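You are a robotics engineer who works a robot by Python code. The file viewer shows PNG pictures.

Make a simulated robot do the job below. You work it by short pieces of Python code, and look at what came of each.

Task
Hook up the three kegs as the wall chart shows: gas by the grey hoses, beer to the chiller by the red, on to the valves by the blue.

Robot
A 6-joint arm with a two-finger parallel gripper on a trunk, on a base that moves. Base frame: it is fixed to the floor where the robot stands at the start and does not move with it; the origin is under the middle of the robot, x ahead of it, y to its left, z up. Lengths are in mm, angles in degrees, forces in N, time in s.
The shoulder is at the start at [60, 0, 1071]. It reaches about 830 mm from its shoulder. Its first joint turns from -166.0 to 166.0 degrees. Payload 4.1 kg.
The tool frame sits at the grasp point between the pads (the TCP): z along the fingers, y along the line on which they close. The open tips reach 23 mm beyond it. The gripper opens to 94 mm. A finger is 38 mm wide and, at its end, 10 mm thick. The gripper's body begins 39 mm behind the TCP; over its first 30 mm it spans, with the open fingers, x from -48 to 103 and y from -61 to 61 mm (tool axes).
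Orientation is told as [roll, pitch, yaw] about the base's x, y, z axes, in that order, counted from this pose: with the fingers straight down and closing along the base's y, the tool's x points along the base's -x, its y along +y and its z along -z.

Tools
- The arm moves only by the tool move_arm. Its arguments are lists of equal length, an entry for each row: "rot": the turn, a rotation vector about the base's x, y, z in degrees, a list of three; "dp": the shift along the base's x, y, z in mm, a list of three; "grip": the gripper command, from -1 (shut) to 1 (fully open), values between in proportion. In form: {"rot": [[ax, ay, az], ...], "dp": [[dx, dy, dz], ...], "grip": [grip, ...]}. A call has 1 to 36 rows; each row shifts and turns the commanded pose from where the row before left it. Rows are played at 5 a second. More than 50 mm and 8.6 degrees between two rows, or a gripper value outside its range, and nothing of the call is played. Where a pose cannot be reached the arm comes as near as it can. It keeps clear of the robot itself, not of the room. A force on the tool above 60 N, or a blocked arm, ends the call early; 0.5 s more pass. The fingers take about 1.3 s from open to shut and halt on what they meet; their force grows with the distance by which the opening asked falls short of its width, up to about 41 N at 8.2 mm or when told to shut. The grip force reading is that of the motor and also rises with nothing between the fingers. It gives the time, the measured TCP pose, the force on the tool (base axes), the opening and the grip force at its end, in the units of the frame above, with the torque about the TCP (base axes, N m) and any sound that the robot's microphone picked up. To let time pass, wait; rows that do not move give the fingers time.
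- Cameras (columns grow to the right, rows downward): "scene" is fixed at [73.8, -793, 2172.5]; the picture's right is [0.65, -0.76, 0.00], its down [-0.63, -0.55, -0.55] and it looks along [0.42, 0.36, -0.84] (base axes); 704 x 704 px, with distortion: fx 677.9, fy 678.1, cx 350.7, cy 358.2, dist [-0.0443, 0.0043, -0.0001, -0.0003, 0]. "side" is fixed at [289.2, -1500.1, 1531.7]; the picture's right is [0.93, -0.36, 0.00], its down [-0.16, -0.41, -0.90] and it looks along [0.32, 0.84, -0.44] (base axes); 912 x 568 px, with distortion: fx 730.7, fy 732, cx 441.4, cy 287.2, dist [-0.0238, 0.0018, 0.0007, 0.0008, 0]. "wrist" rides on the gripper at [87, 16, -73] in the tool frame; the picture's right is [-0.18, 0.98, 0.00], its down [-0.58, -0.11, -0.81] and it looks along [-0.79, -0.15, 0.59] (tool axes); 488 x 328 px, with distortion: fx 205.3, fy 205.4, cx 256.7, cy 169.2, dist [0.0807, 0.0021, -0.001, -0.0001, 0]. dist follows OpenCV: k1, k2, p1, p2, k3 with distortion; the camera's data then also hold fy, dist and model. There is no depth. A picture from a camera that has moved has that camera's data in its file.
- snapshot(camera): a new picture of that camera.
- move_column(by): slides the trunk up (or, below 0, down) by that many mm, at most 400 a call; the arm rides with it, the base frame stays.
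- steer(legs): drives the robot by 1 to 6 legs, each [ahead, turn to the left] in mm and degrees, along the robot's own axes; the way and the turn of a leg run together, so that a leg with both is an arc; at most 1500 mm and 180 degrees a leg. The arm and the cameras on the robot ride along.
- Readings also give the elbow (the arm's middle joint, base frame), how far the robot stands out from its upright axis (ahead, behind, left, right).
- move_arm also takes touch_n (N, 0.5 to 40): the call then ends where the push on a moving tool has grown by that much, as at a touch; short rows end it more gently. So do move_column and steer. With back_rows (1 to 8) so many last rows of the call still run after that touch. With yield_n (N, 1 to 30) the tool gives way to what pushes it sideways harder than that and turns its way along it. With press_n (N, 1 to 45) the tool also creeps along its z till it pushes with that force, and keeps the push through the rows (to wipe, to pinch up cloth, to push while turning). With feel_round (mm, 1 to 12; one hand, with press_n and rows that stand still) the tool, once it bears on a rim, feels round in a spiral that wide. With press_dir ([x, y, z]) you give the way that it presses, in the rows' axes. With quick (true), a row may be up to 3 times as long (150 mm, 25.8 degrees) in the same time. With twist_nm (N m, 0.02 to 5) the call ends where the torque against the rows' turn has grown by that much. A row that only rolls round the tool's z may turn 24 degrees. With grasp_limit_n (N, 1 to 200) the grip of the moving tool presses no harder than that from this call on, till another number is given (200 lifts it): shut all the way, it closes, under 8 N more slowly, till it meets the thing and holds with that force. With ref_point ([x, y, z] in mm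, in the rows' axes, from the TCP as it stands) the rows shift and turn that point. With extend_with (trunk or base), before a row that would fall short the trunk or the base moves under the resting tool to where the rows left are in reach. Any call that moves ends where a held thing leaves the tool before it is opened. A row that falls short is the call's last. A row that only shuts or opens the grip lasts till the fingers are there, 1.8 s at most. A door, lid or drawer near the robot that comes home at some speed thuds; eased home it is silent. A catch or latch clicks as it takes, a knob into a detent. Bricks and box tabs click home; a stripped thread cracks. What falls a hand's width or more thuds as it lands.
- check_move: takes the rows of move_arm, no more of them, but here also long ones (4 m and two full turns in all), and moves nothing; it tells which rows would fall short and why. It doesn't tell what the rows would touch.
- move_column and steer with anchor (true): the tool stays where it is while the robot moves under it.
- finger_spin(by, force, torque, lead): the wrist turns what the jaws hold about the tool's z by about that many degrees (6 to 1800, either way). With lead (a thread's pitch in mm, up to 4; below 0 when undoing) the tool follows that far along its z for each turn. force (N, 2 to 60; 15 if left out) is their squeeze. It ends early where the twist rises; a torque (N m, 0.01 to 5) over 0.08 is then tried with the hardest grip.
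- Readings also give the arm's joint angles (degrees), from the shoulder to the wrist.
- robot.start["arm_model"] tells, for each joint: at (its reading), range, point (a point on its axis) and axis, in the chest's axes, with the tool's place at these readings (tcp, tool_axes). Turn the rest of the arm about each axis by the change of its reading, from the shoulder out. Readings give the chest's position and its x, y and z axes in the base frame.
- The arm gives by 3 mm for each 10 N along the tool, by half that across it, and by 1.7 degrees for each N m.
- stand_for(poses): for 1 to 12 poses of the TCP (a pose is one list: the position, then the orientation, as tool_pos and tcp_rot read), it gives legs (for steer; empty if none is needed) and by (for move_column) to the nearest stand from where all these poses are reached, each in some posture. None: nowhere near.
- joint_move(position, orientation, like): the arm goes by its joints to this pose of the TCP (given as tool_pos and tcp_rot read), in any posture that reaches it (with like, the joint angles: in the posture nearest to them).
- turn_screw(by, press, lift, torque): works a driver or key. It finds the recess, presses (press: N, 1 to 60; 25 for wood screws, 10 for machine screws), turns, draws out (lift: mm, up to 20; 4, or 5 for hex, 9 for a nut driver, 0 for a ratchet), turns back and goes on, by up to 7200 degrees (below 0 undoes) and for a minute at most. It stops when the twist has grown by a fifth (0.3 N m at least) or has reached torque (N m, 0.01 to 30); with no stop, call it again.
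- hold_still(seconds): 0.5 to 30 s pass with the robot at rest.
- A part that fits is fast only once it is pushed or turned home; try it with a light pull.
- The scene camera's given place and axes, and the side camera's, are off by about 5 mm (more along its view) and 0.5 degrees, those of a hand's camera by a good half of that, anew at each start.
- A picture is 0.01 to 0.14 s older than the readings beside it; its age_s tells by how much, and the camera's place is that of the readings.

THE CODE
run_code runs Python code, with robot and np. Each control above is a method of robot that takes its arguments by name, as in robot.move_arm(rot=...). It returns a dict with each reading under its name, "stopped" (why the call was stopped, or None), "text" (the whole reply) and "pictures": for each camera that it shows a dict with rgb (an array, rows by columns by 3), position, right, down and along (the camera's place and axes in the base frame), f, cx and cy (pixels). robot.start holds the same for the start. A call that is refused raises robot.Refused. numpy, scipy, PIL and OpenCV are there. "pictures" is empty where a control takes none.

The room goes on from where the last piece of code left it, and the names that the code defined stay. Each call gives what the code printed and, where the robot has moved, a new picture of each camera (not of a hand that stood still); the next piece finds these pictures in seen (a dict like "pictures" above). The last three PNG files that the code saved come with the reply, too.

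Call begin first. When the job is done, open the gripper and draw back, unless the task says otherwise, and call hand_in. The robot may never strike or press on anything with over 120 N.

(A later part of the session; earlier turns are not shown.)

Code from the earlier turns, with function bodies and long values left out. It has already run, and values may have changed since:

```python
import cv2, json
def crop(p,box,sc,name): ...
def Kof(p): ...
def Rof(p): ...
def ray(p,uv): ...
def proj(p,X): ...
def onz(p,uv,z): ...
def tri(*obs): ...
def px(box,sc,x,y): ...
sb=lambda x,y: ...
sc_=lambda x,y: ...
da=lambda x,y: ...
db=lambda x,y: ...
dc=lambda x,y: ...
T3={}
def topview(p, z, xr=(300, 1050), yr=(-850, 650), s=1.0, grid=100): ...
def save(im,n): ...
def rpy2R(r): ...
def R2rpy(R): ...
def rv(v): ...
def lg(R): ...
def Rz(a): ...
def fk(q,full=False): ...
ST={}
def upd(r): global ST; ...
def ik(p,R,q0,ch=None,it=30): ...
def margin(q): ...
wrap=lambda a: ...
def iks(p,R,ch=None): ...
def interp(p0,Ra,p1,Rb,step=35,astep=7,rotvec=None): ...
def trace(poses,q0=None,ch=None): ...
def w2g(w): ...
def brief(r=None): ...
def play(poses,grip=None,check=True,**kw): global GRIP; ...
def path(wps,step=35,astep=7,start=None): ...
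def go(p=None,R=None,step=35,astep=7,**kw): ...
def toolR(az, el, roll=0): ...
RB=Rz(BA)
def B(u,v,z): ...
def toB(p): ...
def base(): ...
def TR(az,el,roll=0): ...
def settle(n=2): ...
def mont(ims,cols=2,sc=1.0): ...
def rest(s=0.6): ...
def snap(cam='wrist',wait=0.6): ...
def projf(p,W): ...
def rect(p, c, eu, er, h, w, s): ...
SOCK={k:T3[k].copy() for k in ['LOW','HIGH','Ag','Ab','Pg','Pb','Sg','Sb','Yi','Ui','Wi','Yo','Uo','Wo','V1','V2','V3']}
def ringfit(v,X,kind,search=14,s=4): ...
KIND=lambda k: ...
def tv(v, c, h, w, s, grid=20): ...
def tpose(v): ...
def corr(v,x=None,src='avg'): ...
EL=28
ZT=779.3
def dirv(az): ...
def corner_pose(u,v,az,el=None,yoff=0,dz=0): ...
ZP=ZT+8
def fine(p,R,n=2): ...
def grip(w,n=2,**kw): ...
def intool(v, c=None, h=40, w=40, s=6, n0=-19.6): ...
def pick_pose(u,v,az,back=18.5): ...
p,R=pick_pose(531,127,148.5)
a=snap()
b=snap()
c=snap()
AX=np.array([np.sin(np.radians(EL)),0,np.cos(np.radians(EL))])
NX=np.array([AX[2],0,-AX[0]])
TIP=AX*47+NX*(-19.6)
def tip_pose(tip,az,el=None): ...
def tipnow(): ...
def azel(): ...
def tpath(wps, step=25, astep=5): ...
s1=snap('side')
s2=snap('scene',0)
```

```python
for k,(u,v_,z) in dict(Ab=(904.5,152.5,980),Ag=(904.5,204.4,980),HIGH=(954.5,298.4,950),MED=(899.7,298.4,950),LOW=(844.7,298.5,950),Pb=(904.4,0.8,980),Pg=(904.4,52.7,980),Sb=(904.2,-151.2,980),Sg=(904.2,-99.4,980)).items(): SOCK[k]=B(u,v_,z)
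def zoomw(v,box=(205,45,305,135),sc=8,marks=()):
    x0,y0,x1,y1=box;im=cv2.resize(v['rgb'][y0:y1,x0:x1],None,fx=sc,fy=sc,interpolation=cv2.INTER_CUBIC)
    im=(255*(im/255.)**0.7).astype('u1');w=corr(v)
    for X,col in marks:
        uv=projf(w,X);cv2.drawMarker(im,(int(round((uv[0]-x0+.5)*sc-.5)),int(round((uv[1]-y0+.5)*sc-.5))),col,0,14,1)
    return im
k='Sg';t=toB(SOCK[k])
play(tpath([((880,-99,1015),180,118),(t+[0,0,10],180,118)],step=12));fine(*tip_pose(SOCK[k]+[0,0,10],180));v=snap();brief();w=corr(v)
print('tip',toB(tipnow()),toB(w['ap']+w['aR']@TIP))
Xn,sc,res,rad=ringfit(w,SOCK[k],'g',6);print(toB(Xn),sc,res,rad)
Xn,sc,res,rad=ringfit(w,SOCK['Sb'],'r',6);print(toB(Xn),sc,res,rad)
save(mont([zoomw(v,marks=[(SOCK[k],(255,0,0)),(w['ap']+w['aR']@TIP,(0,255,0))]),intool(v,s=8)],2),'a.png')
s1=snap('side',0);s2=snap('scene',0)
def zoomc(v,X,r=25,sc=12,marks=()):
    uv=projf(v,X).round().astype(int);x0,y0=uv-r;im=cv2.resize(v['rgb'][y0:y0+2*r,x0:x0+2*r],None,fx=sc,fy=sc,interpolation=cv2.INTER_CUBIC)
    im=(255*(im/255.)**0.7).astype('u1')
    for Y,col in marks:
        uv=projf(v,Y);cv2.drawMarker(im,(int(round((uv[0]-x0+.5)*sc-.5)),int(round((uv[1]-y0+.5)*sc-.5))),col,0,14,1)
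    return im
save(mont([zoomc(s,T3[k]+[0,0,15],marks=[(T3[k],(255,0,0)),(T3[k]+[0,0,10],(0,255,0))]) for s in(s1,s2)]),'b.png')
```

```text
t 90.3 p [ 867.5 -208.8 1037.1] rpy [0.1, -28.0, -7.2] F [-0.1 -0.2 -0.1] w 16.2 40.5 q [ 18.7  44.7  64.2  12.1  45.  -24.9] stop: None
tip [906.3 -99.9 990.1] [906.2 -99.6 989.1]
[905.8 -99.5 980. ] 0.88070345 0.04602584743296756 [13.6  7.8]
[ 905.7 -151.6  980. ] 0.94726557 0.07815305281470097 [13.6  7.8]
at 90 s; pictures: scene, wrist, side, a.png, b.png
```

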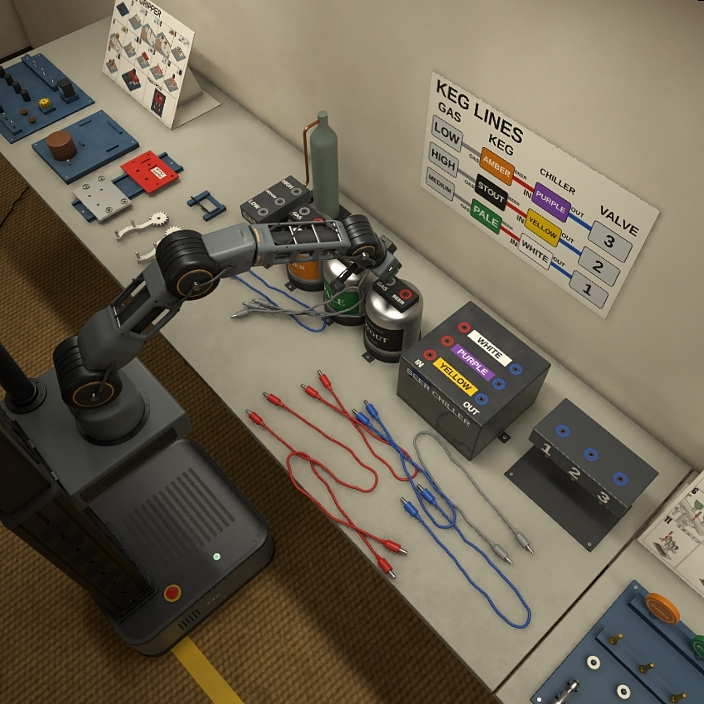

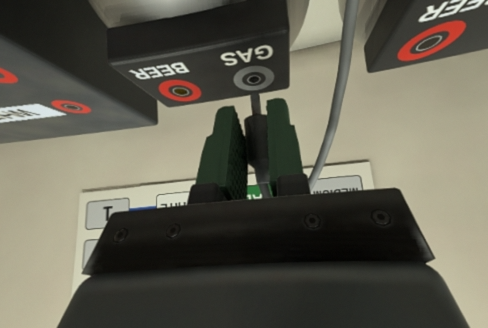

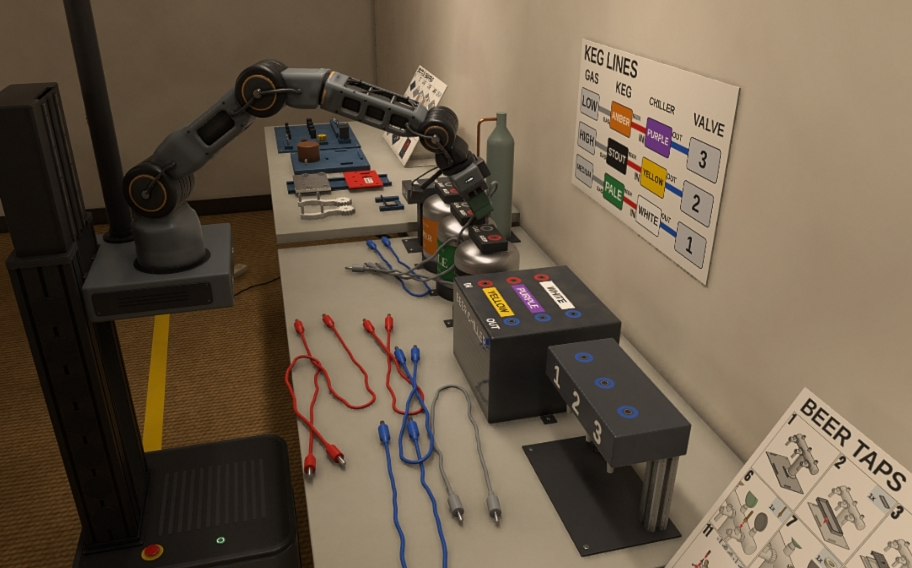

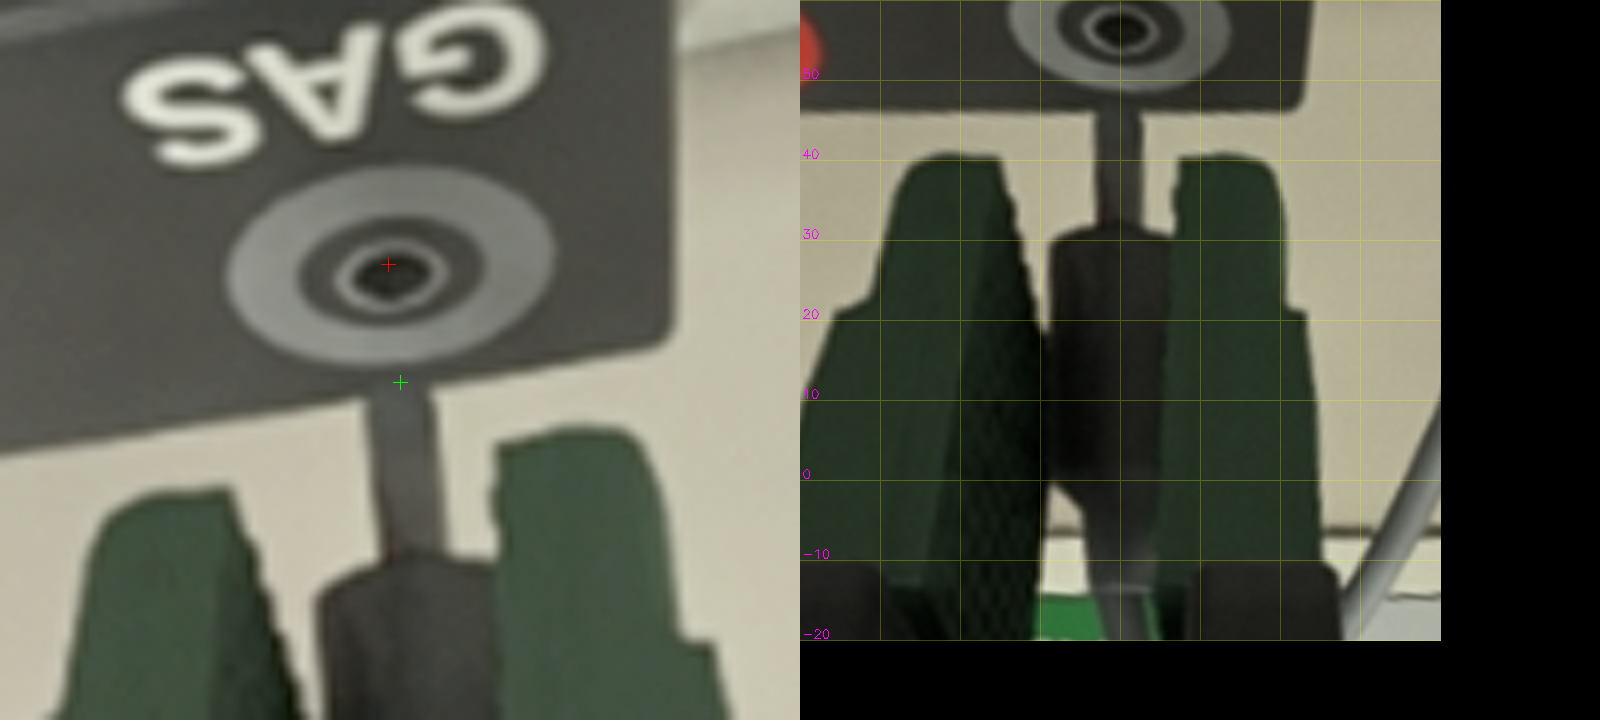

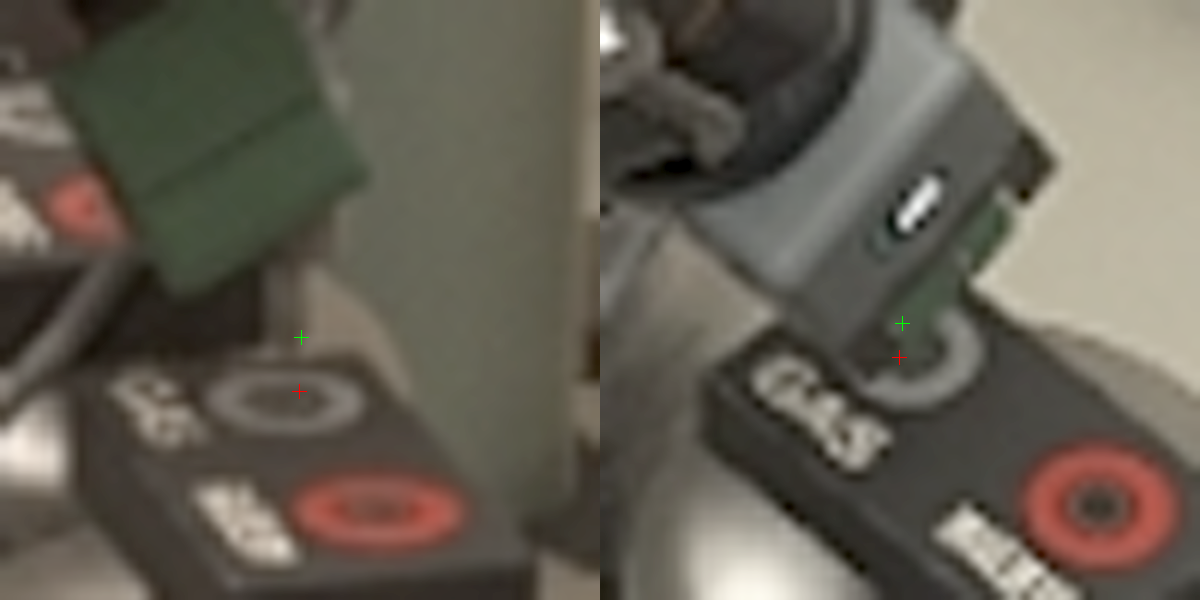

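```python
def rep(tag=''):
    print(tag,'tip',toB(tipnow()),'F',toB(ST['F']),'T',ST['wrist_torque'],'w',ST['gripper_width'],'stop' if ST['stopped'] else '',{k:v for k,v in ST.items() if 'sound' in k or 'hear' in k or 'micro' in k})
r=go(ST['p']-[0,0,27],step=1.5,touch_n=5);rep();print(r['text'])
v=snap();rep();save(mont([zoomw(v),intool(v,s=8)],2),'a.png')
```

```text
STOP stopped in row 15: the force on the tool changed by as much as was asked; the commanded pose now lies on the row's line, as far along as the tool got
 tip [906.  -99.5 971.8] F [-0.7 -0.7 -2.7] T [-0.03, 0.07, 0.0] w 16.2 stop {}
time: 93.7
tool_pos: [867.4, -208.0, 1018.8]
tcp_rot: [-0.4, -27.9, -6.9]
wrist_force: [-0.8, -0.6, -2.7]
wrist_torque: [-0.03, 0.07, 0.0]
gripper_width: 16.2
gripper_force: 41.1
joint angles: [18.5, 45.6, 0.0, 65.8, 12.0, 42.5, -25.3]
elbow: [491.0, -55.9, 1263.6]
joints allow a turn about the tool's z of: [190.0, -140.0]
trunk travel left (down, up): [-501.0, 89.0]
robot x, y, heading: [206.6, 57.3, -6.8]
stands out: [716.0, 262.0, 268.0, 268.0]
chest position: [205.1, 56.3, 1070.7]
chest axes: [[0.993, -0.1185, -0.0003], [0.1185, 0.993, 0.0], [0.0003, -0.0001, 1.0]]
stopped in row 15: the force on the tool changed by as much as was asked; the commanded pose now lies on the row's line, as far along as the tool got
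 tip [905.9 -99.5 971.8] F [ 0.4 -0.7 -3.6] T [-0.02, 0.07, 0.03] w 16.2  {}
at 94 s; pictures: scene, wrist, side, a.png
```

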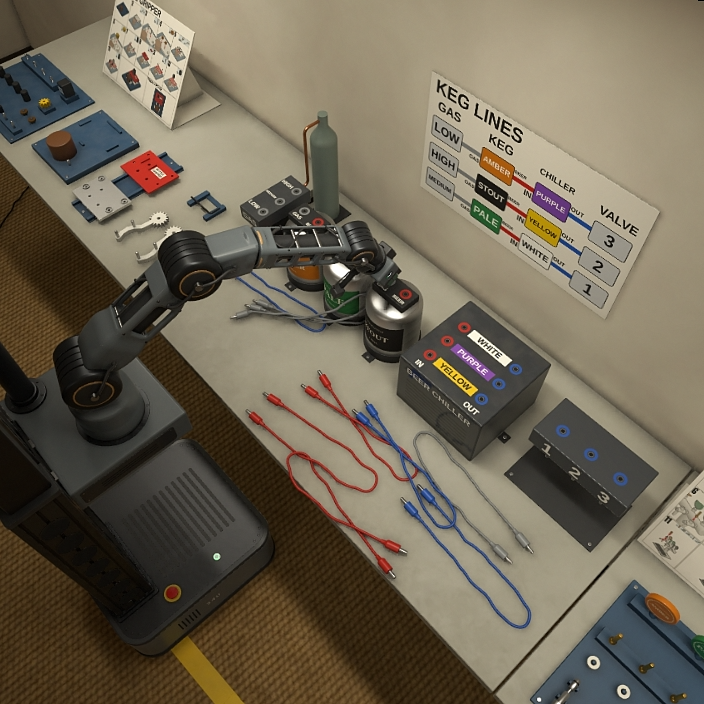

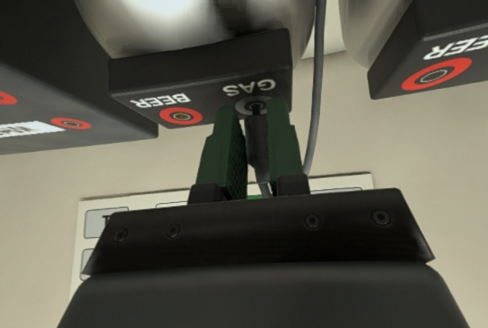

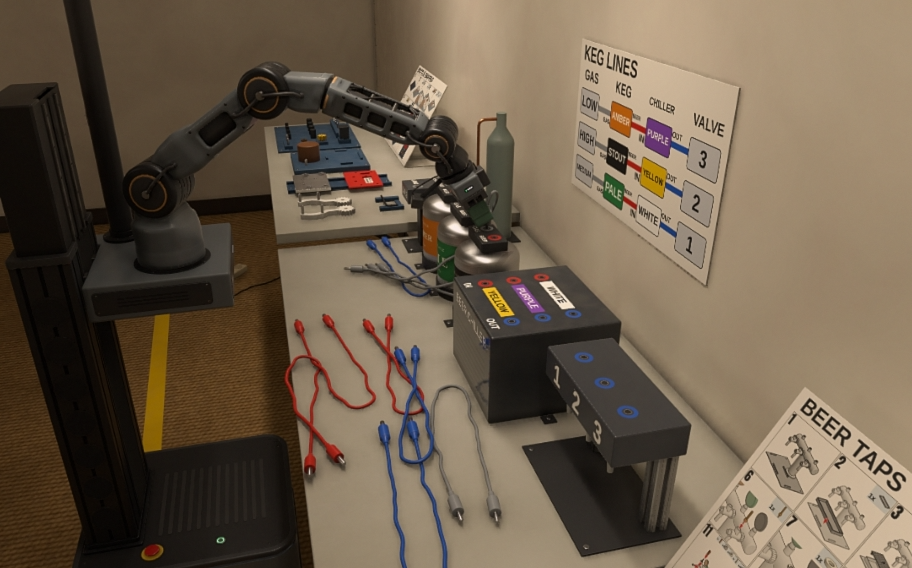

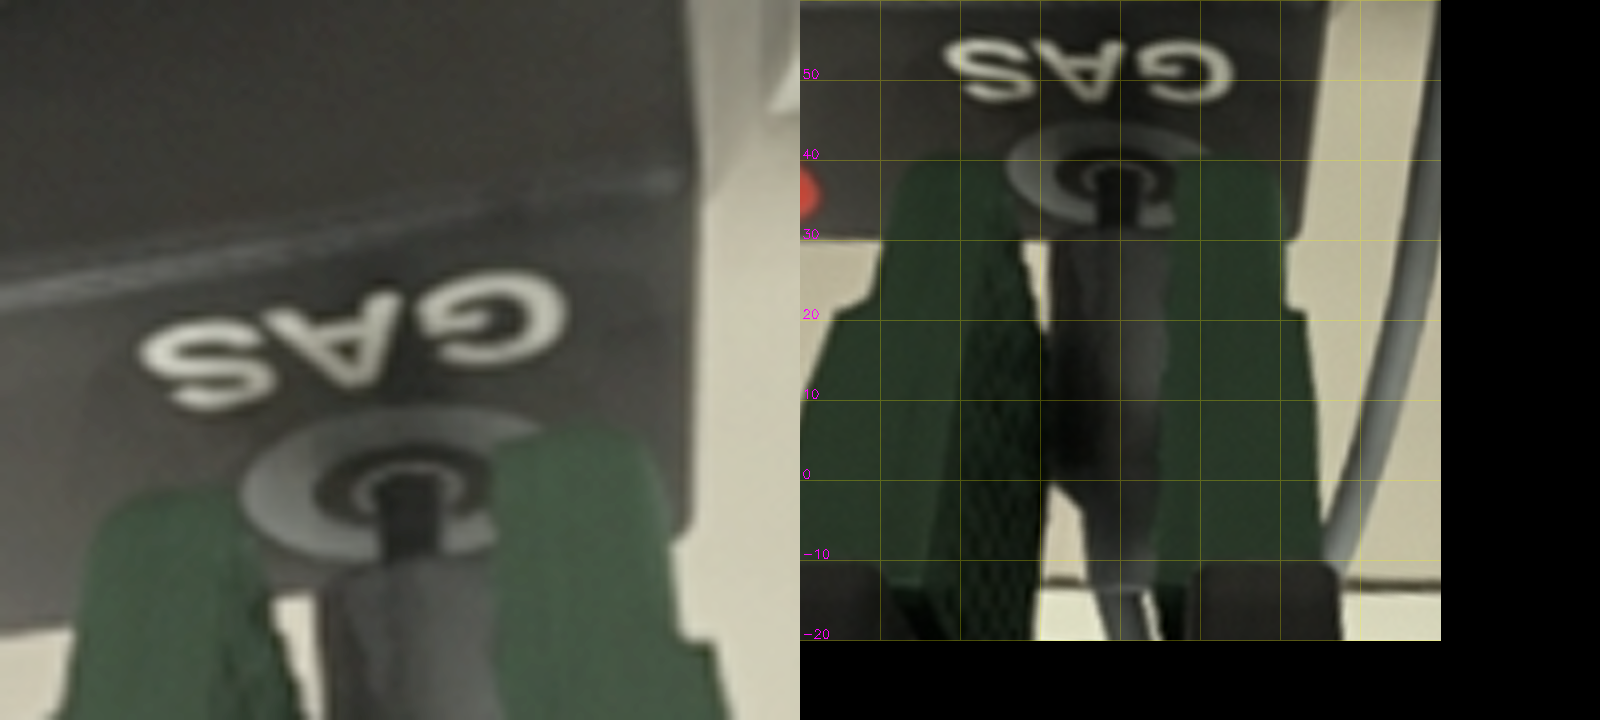

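```python
def txt(r):
    skip=('time','tool_pos','tcp_rot','wrist_','gripper_','joint','elbow','trunk','robot x','stands','chest','stopped in')
    return [l for l in r['text'].split('\n') if not l.startswith(skip)]
for i in range(12):
    r=go(ST['p']-[0,0,1.2]);rep(str(i));t=txt(r)
    if t: print(t)
    if ST['F'][2]>18: break
v=snap();rep();save(mont([zoomw(v),intool(v,s=8)],2),'a.png')
```

```text
0 tip [905.9 -99.5 972. ] F [-0.9 -0.7 -3.2] T [-0.02, 0.11, 0.0] w 16.2  {}
1 tip [906.  -99.4 972. ] F [ 1.2  1.2 -2. ] T [-0.03, 0.09, 0.02] w 16.2  {}
2 tip [906.  -99.5 972. ] F [-1.   0.5  3.2] T [0.02, -0.06, -0.01] w 16.2  {}
3 tip [ 905.6 -100.5  970.1] F [-2.7  1.5  2.6] T [0.07, 0.03, 0.03] w 16.2  {}
4 tip [ 904.5 -100.   969.4] F [0.8 0.3 3.3] T [0.03, 0.0, 0.02] w 16.2  {}
5 tip [ 906.  -100.1  967.7] F [-1.   0.3  3. ] T [0.03, -0.03, 0.03] w 16.2  {}
6 tip [ 906.  -100.1  967.6] F [-0.5  0.8  3.4] T [-0.02, -0.04, 0.05] w 16.2  {}
7 tip [905.3 -98.5 967.9] F [-1.4  1.3  5.2] T [0.01, -0.07, 0.03] w 16.2  {}
8 tip [905.2 -98.5 967.8] F [-1.5  1.1  6.6] T [0.03, -0.06, 0.02] w 16.2  {}
9 tip [ 906.1 -100.6  967.8] F [-0.9  1.1  7.9] T [0.01, -0.08, -0.01] w 16.2  {}
10 tip [ 906.1 -100.7  967.4] F [-0.8  0.9  8.9] T [0.02, -0.11, 0.0] w 16.2  {}
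11 tip [ 905.3 -100.4  965.9] F [-1.8  0.6 10.6] T [0.01, -0.12, 0.0] w 16.2  {}
 tip [ 905.3 -100.3  965.9] F [-2.1  0.7 10.1] T [0.01, -0.13, 0.02] w 16.2  {}
at 100 s; pictures: scene, wrist, side, a.png
```

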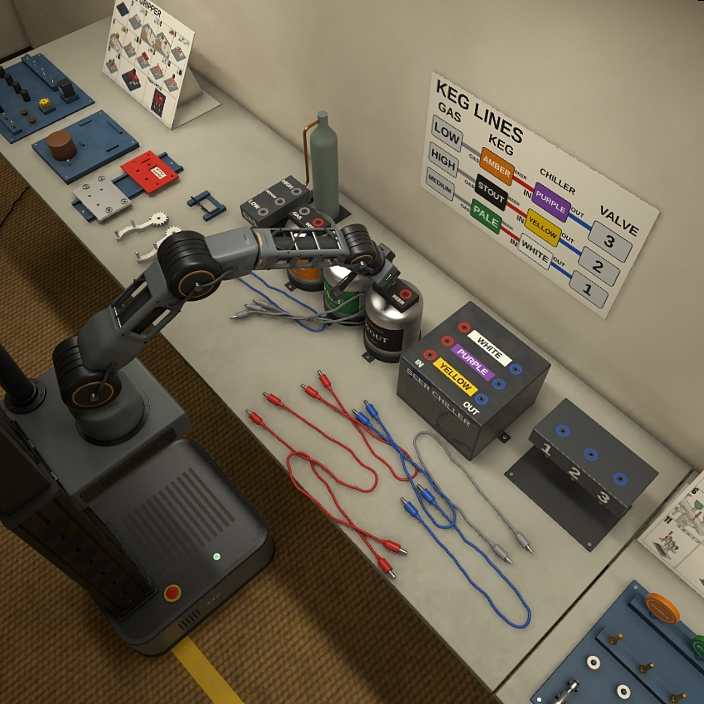

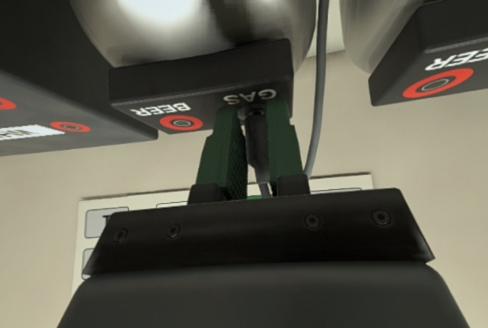

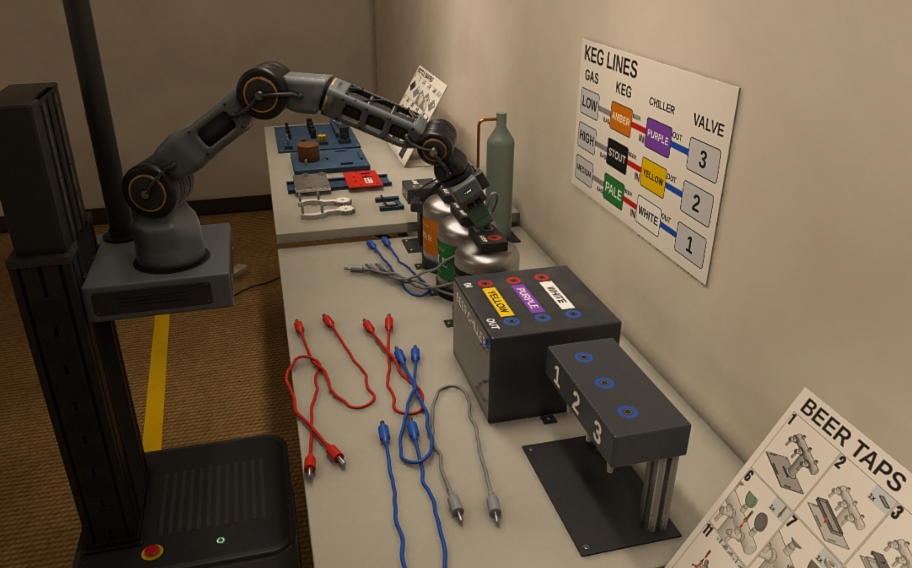

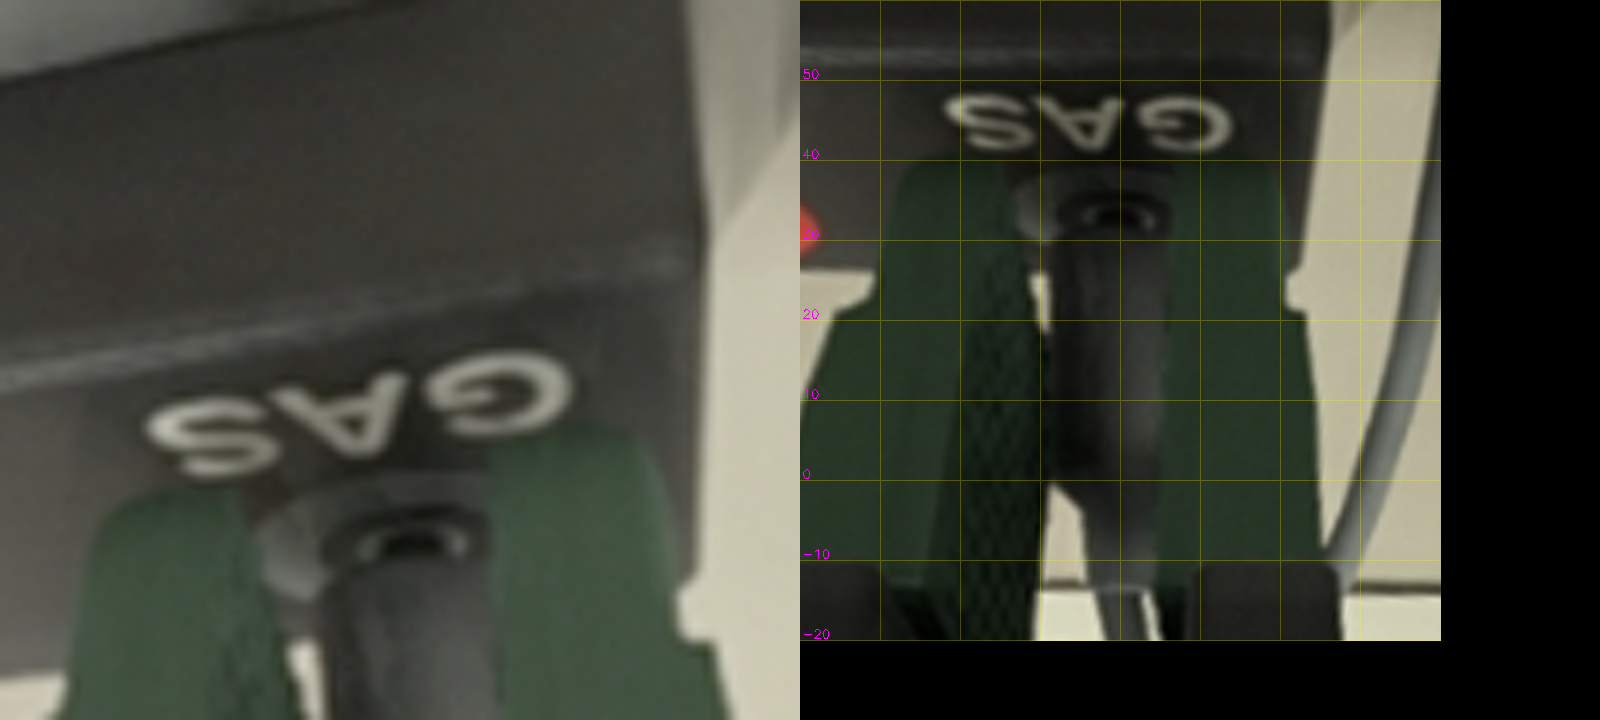

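```python
for i in range(12):
    r=go(ST['p']-[0,0,1.0]);rep(str(i));t=txt(r)
    if t: print(t)
    if ST['F'][2]>26: break
v=snap();rep();save(mont([zoomw(v),intool(v,s=8)],2),'a.png')
```

```text
0 tip [ 905.3 -100.4  965.7] F [-3.9  1.8 11.4] T [0.07, -0.09, 0.07] w 16.2  {}
1 tip [ 905.3 -100.3  965.4] F [-2.4  1.  13. ] T [0.05, -0.09, 0.03] w 16.2  {}
2 tip [904.8 -99.6 963. ] F [-1.9  0.6 10.2] T [0.01, -0.12, 0.03] w 16.2  {'heard': 'snap'}
['heard: snap']
3 tip [904.8 -99.6 962.7] F [-0.6  0.3 11.2] T [0.03, -0.14, 0.02] w 16.2  {}
4 tip [904.8 -99.6 962.7] F [-0.5 -0.5 13.6] T [0.07, -0.08, 0.0] w 16.2  {}
5 tip [904.7 -99.6 962.7] F [-0.6  0.2 15.3] T [0.09, -0.04, 0.03] w 16.2  {}
6 tip [904.7 -99.5 962.6] F [-0.7  0.7 16.6] T [0.14, -0.01, 0.02] w 16.2  {}
7 tip [904.7 -99.5 962.6] F [ 0.  -0.1 18.8] T [0.14, 0.0, 0.03] w 16.2  {}
8 tip [904.8 -99.5 962.7] F [-0.1 -0.2 19.6] T [0.17, 0.09, 0.0] w 16.2  {}
9 tip [904.8 -99.6 962.7] F [-0.4 -0.  21.3] T [0.2, 0.12, 0.01] w 16.2  {}
10 tip [904.9 -99.6 962.7] F [-0.2 -0.4 23.9] T [0.22, 0.09, -0.03] w 16.2  {}
11 tip [904.9 -99.6 962.7] F [ 1.1 -0.6 24.2] T [0.25, 0.08, -0.01] w 16.2  {}
 tip [904.9 -99.6 962.7] F [-0.7  0.6 24.8] T [0.23, 0.11, 0.01] w 16.2  {}
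at 105 s; pictures: scene, wrist, side, a.png
```

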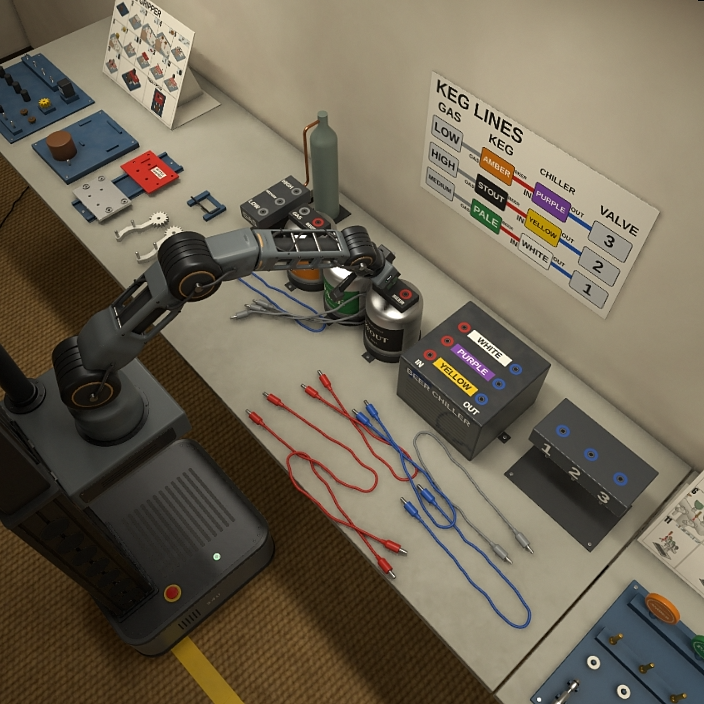

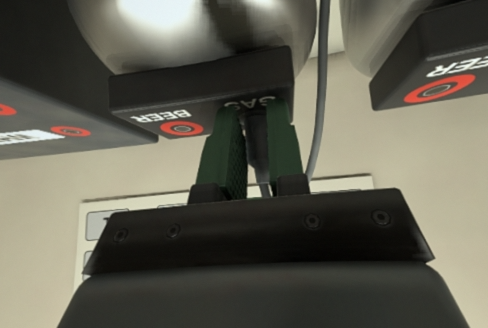

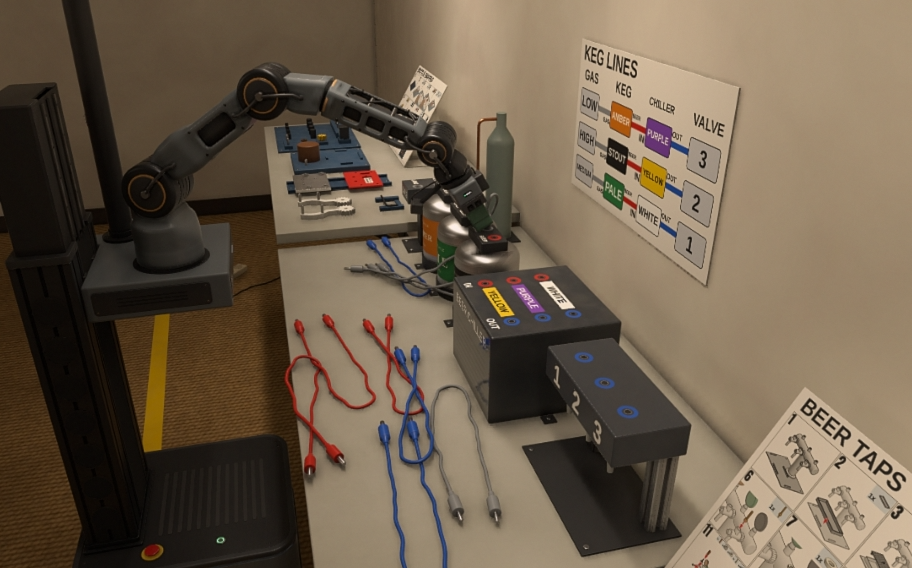

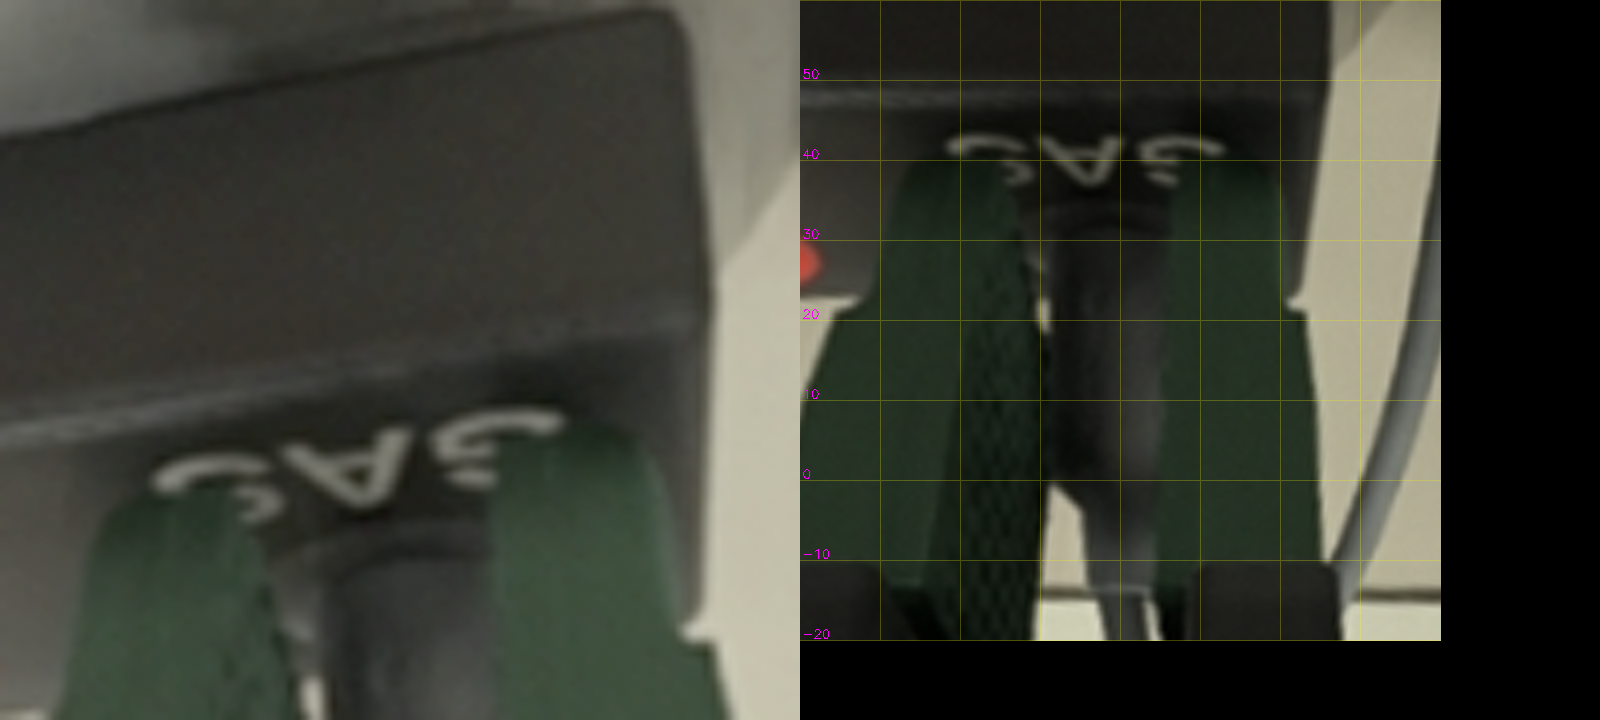

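```python
def zforce(target,tol=1.0,n=8):
    for i in range(n):
        rest(0.5);e=ST['F'][2]-target
        if abs(e)<tol:break
        go(ST['p']+[0,0,float(np.clip(e/1.9,-8,8))],step=3)
zforce(-5.5);rep('pull')
zforce(0);rep('free')
grip(32,3);rep()
go(ST['p']+B(-45,0,35),step=10);v=snap();rep()
save(zoomw(v,(150,0,370,160),5),'a.png')
```

```text
pull tip [905.8 -99.8 963.4] F [-1.9  0.8 -5.2] T [0.04, 0.1, 0.02] w 16.2  {}
free tip [905.8 -99.7 963.4] F [0.3 0.  0.1] T [-0.02, -0.01, 0.03] w 16.2  {}
 tip [905.8 -99.7 963.3] F [0.6 0.1 0.6] T [0.05, 0.0, -0.05] w 32.5  {}
 tip [ 860.9 -101.   998. ] F [-0.3 -0.7  0.2] T [0.0, 0.0, 0.01] w 32.5  {}
at 115 s; pictures: scene, wrist, side, a.png
```

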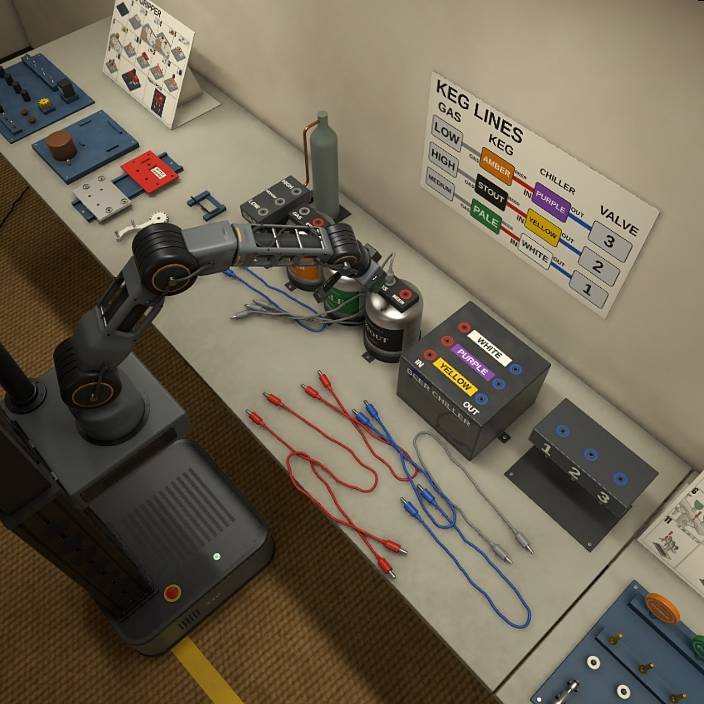

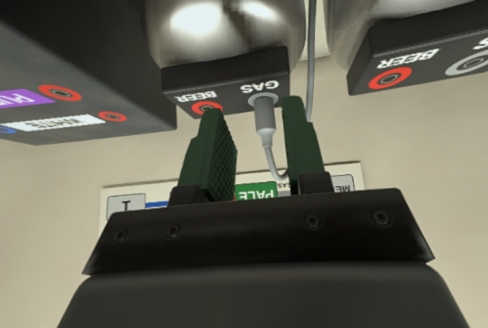

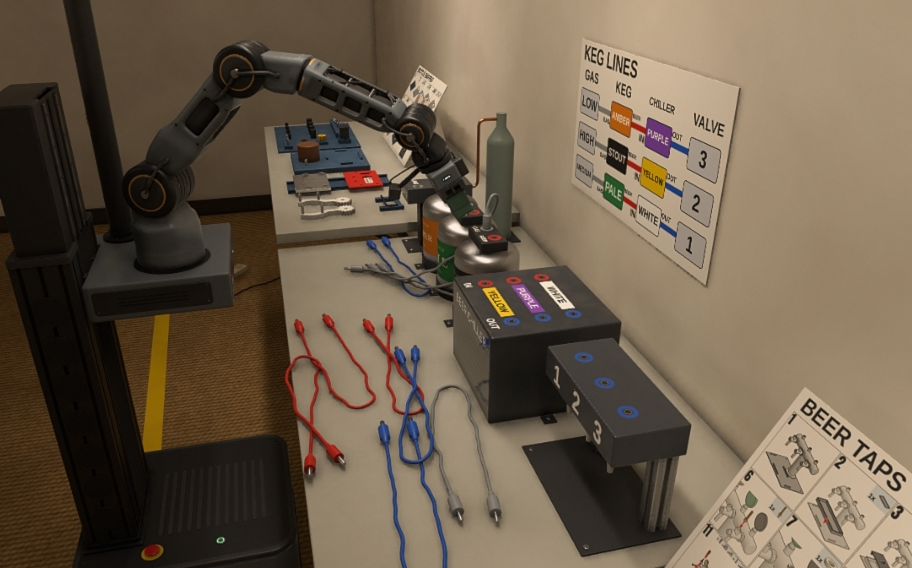

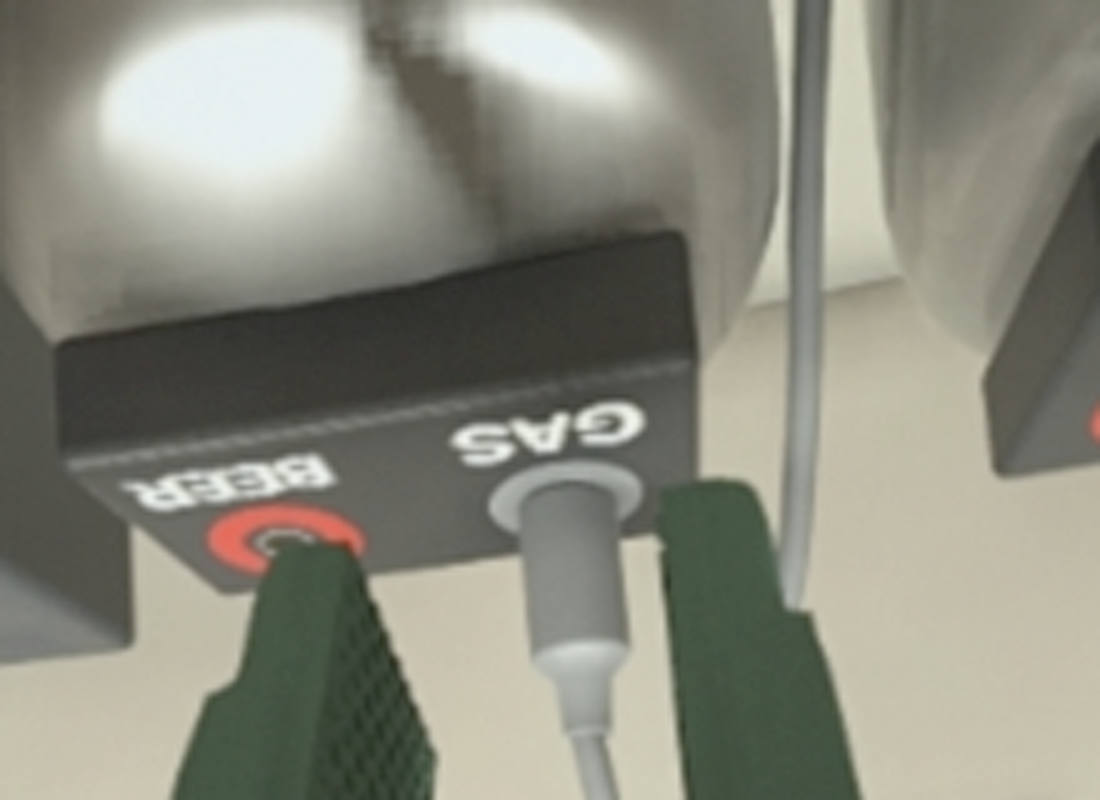

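```python
def mv(wps,step=35,astep=7,**kw):
    # waypoints (TCP in bench frame, az, el)
    t0=toB(ST['p']);a0,e0=azel();a0=a0%360;out=[]
    for t,a,e in wps:
        t=np.array(t,float);n=int(max(1,np.ceil(np.linalg.norm(t-t0)/step),np.ceil(np.hypot(a-a0,e-e0)/astep)))
        for i in range(1,n+1):
            s=i/n;out.append((B(*(t0+(t-t0)*s)),TR(a0+(a-a0)*s,e0+(e-e0)*s)))
        t0,a0,e0=t,a,e
    return play(out,**kw)
mv([((740,-60,1050),180,110),((700,0,930),110,55)],grip=1);va=corr(snap())
mv([((690,90,870),100,35)]);vb=corr(snap())
save(tv(va,(740,80,ZP),160,200,2.8,50),'a.png');save(tv(vb,(700,140,ZP),100,100,5,20),'b.png')
crop(snap('scene',0),(210,230,420,370),5,'c.png')
```

```text
at 121 s; pictures: scene, wrist, side, a.png, b.png, c.png
```

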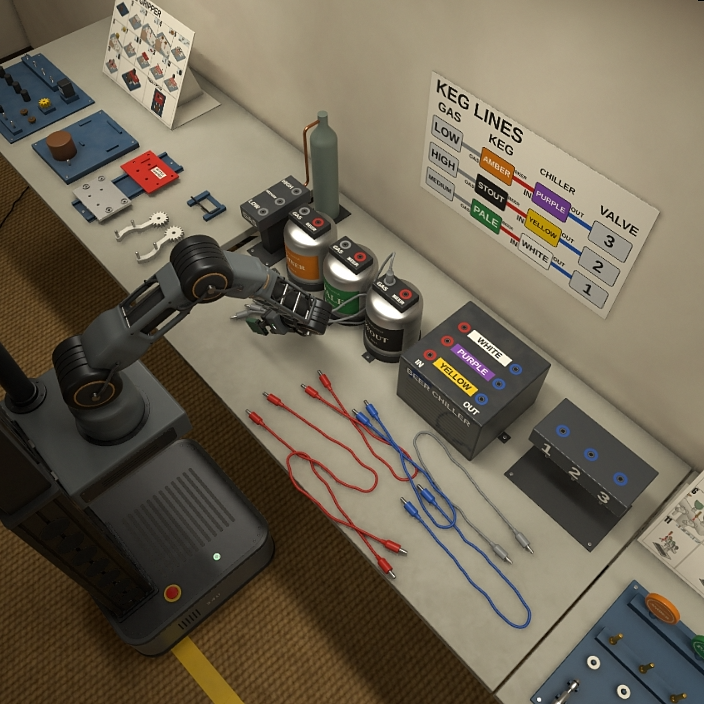

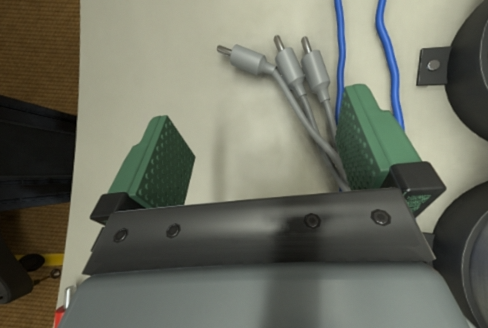

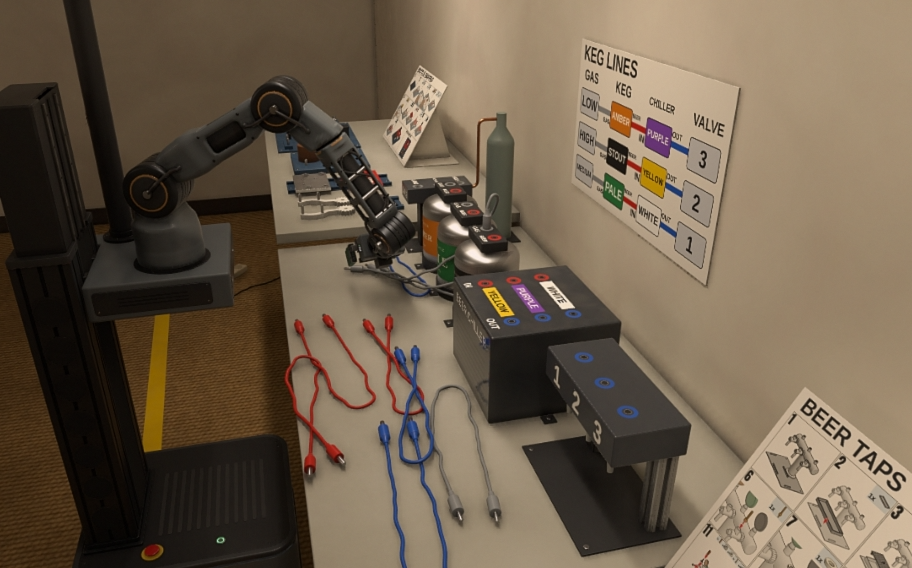

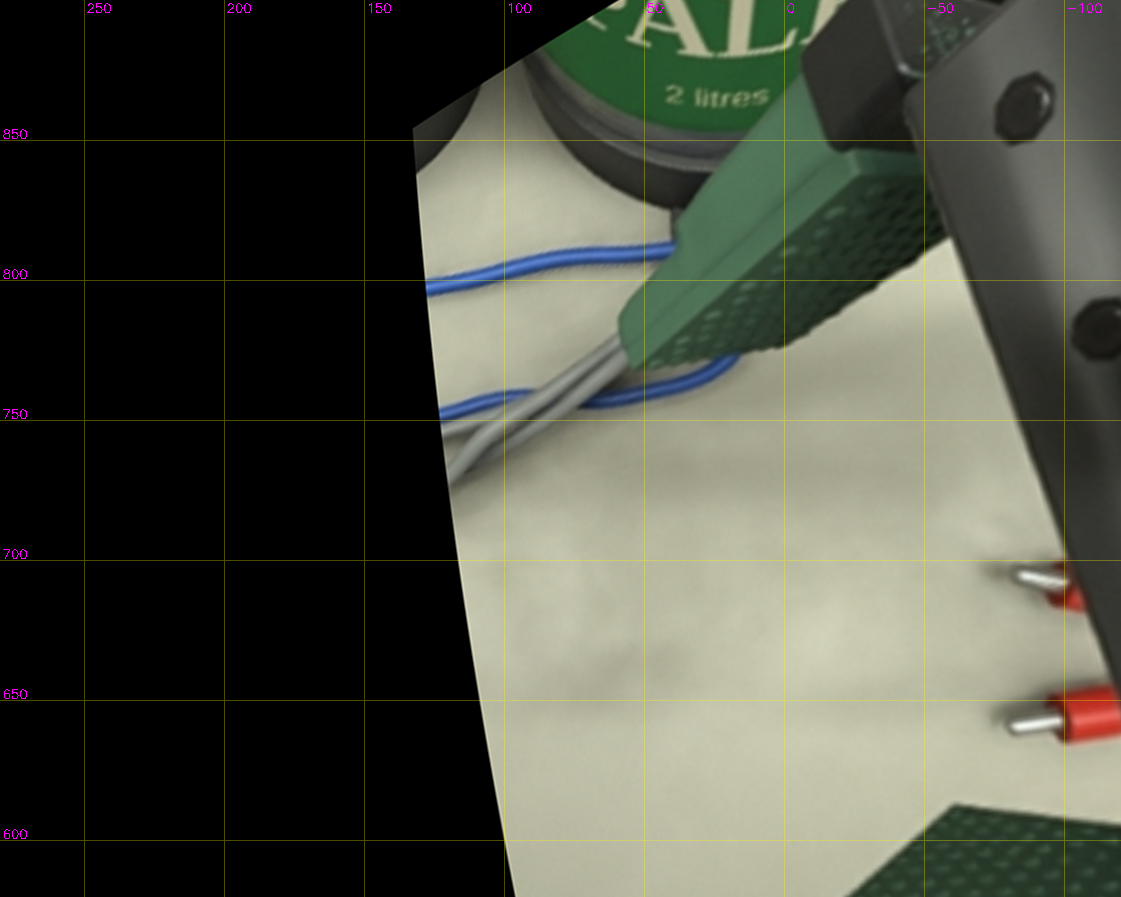

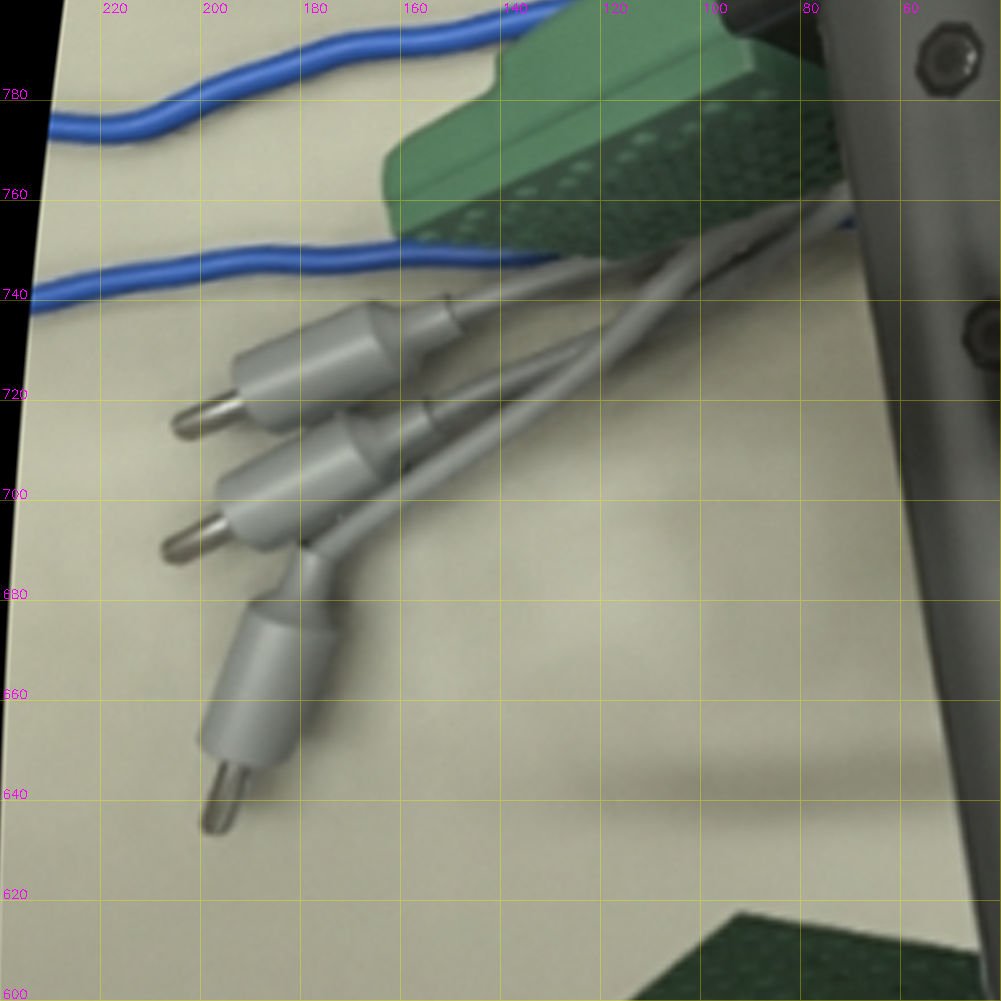

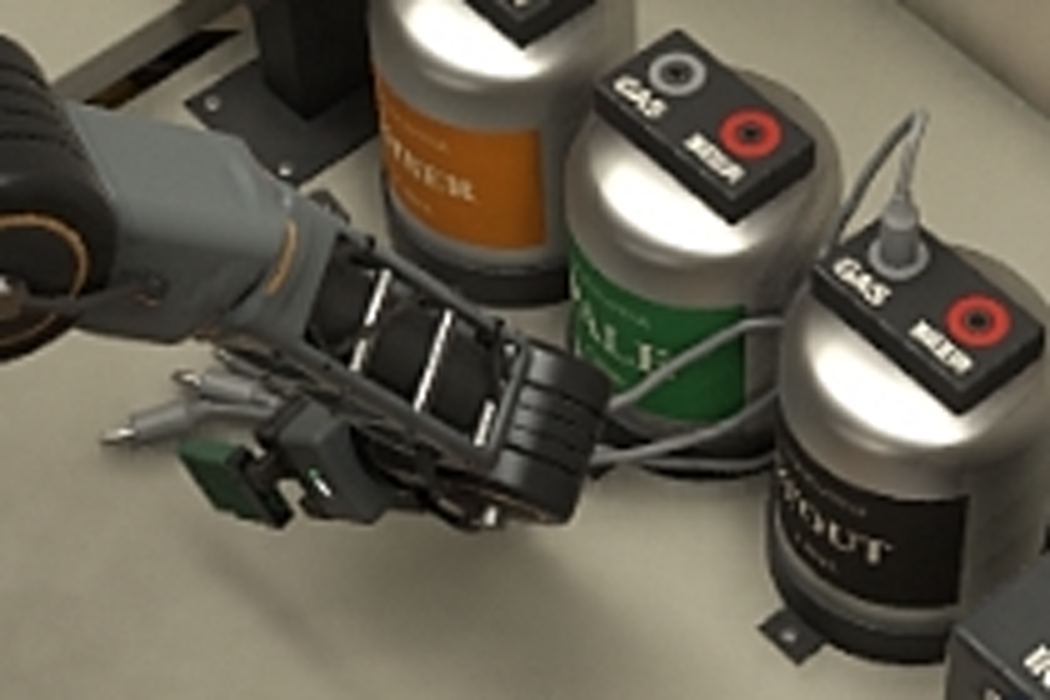

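```python
mv([((690,40,920),150,60),((740,10,900),170,70)]);va=snap()
mv([((770,-10,880),150,75)]);vb=snap()
def up(v,box=(60,0,440,215),sc=3.2,g=0.75):
    x0,y0,x1,y1=box;im=cv2.resize(v['rgb'][y0:y1,x0:x1][::-1,::-1],None,fx=sc,fy=sc,interpolation=cv2.INTER_CUBIC);return (255*(im/255.)**g).astype('u1')
save(up(va),'a.png');save(up(vb),'b.png')
```

```text
at 126 s; pictures: scene, wrist, side, a.png, b.png
```

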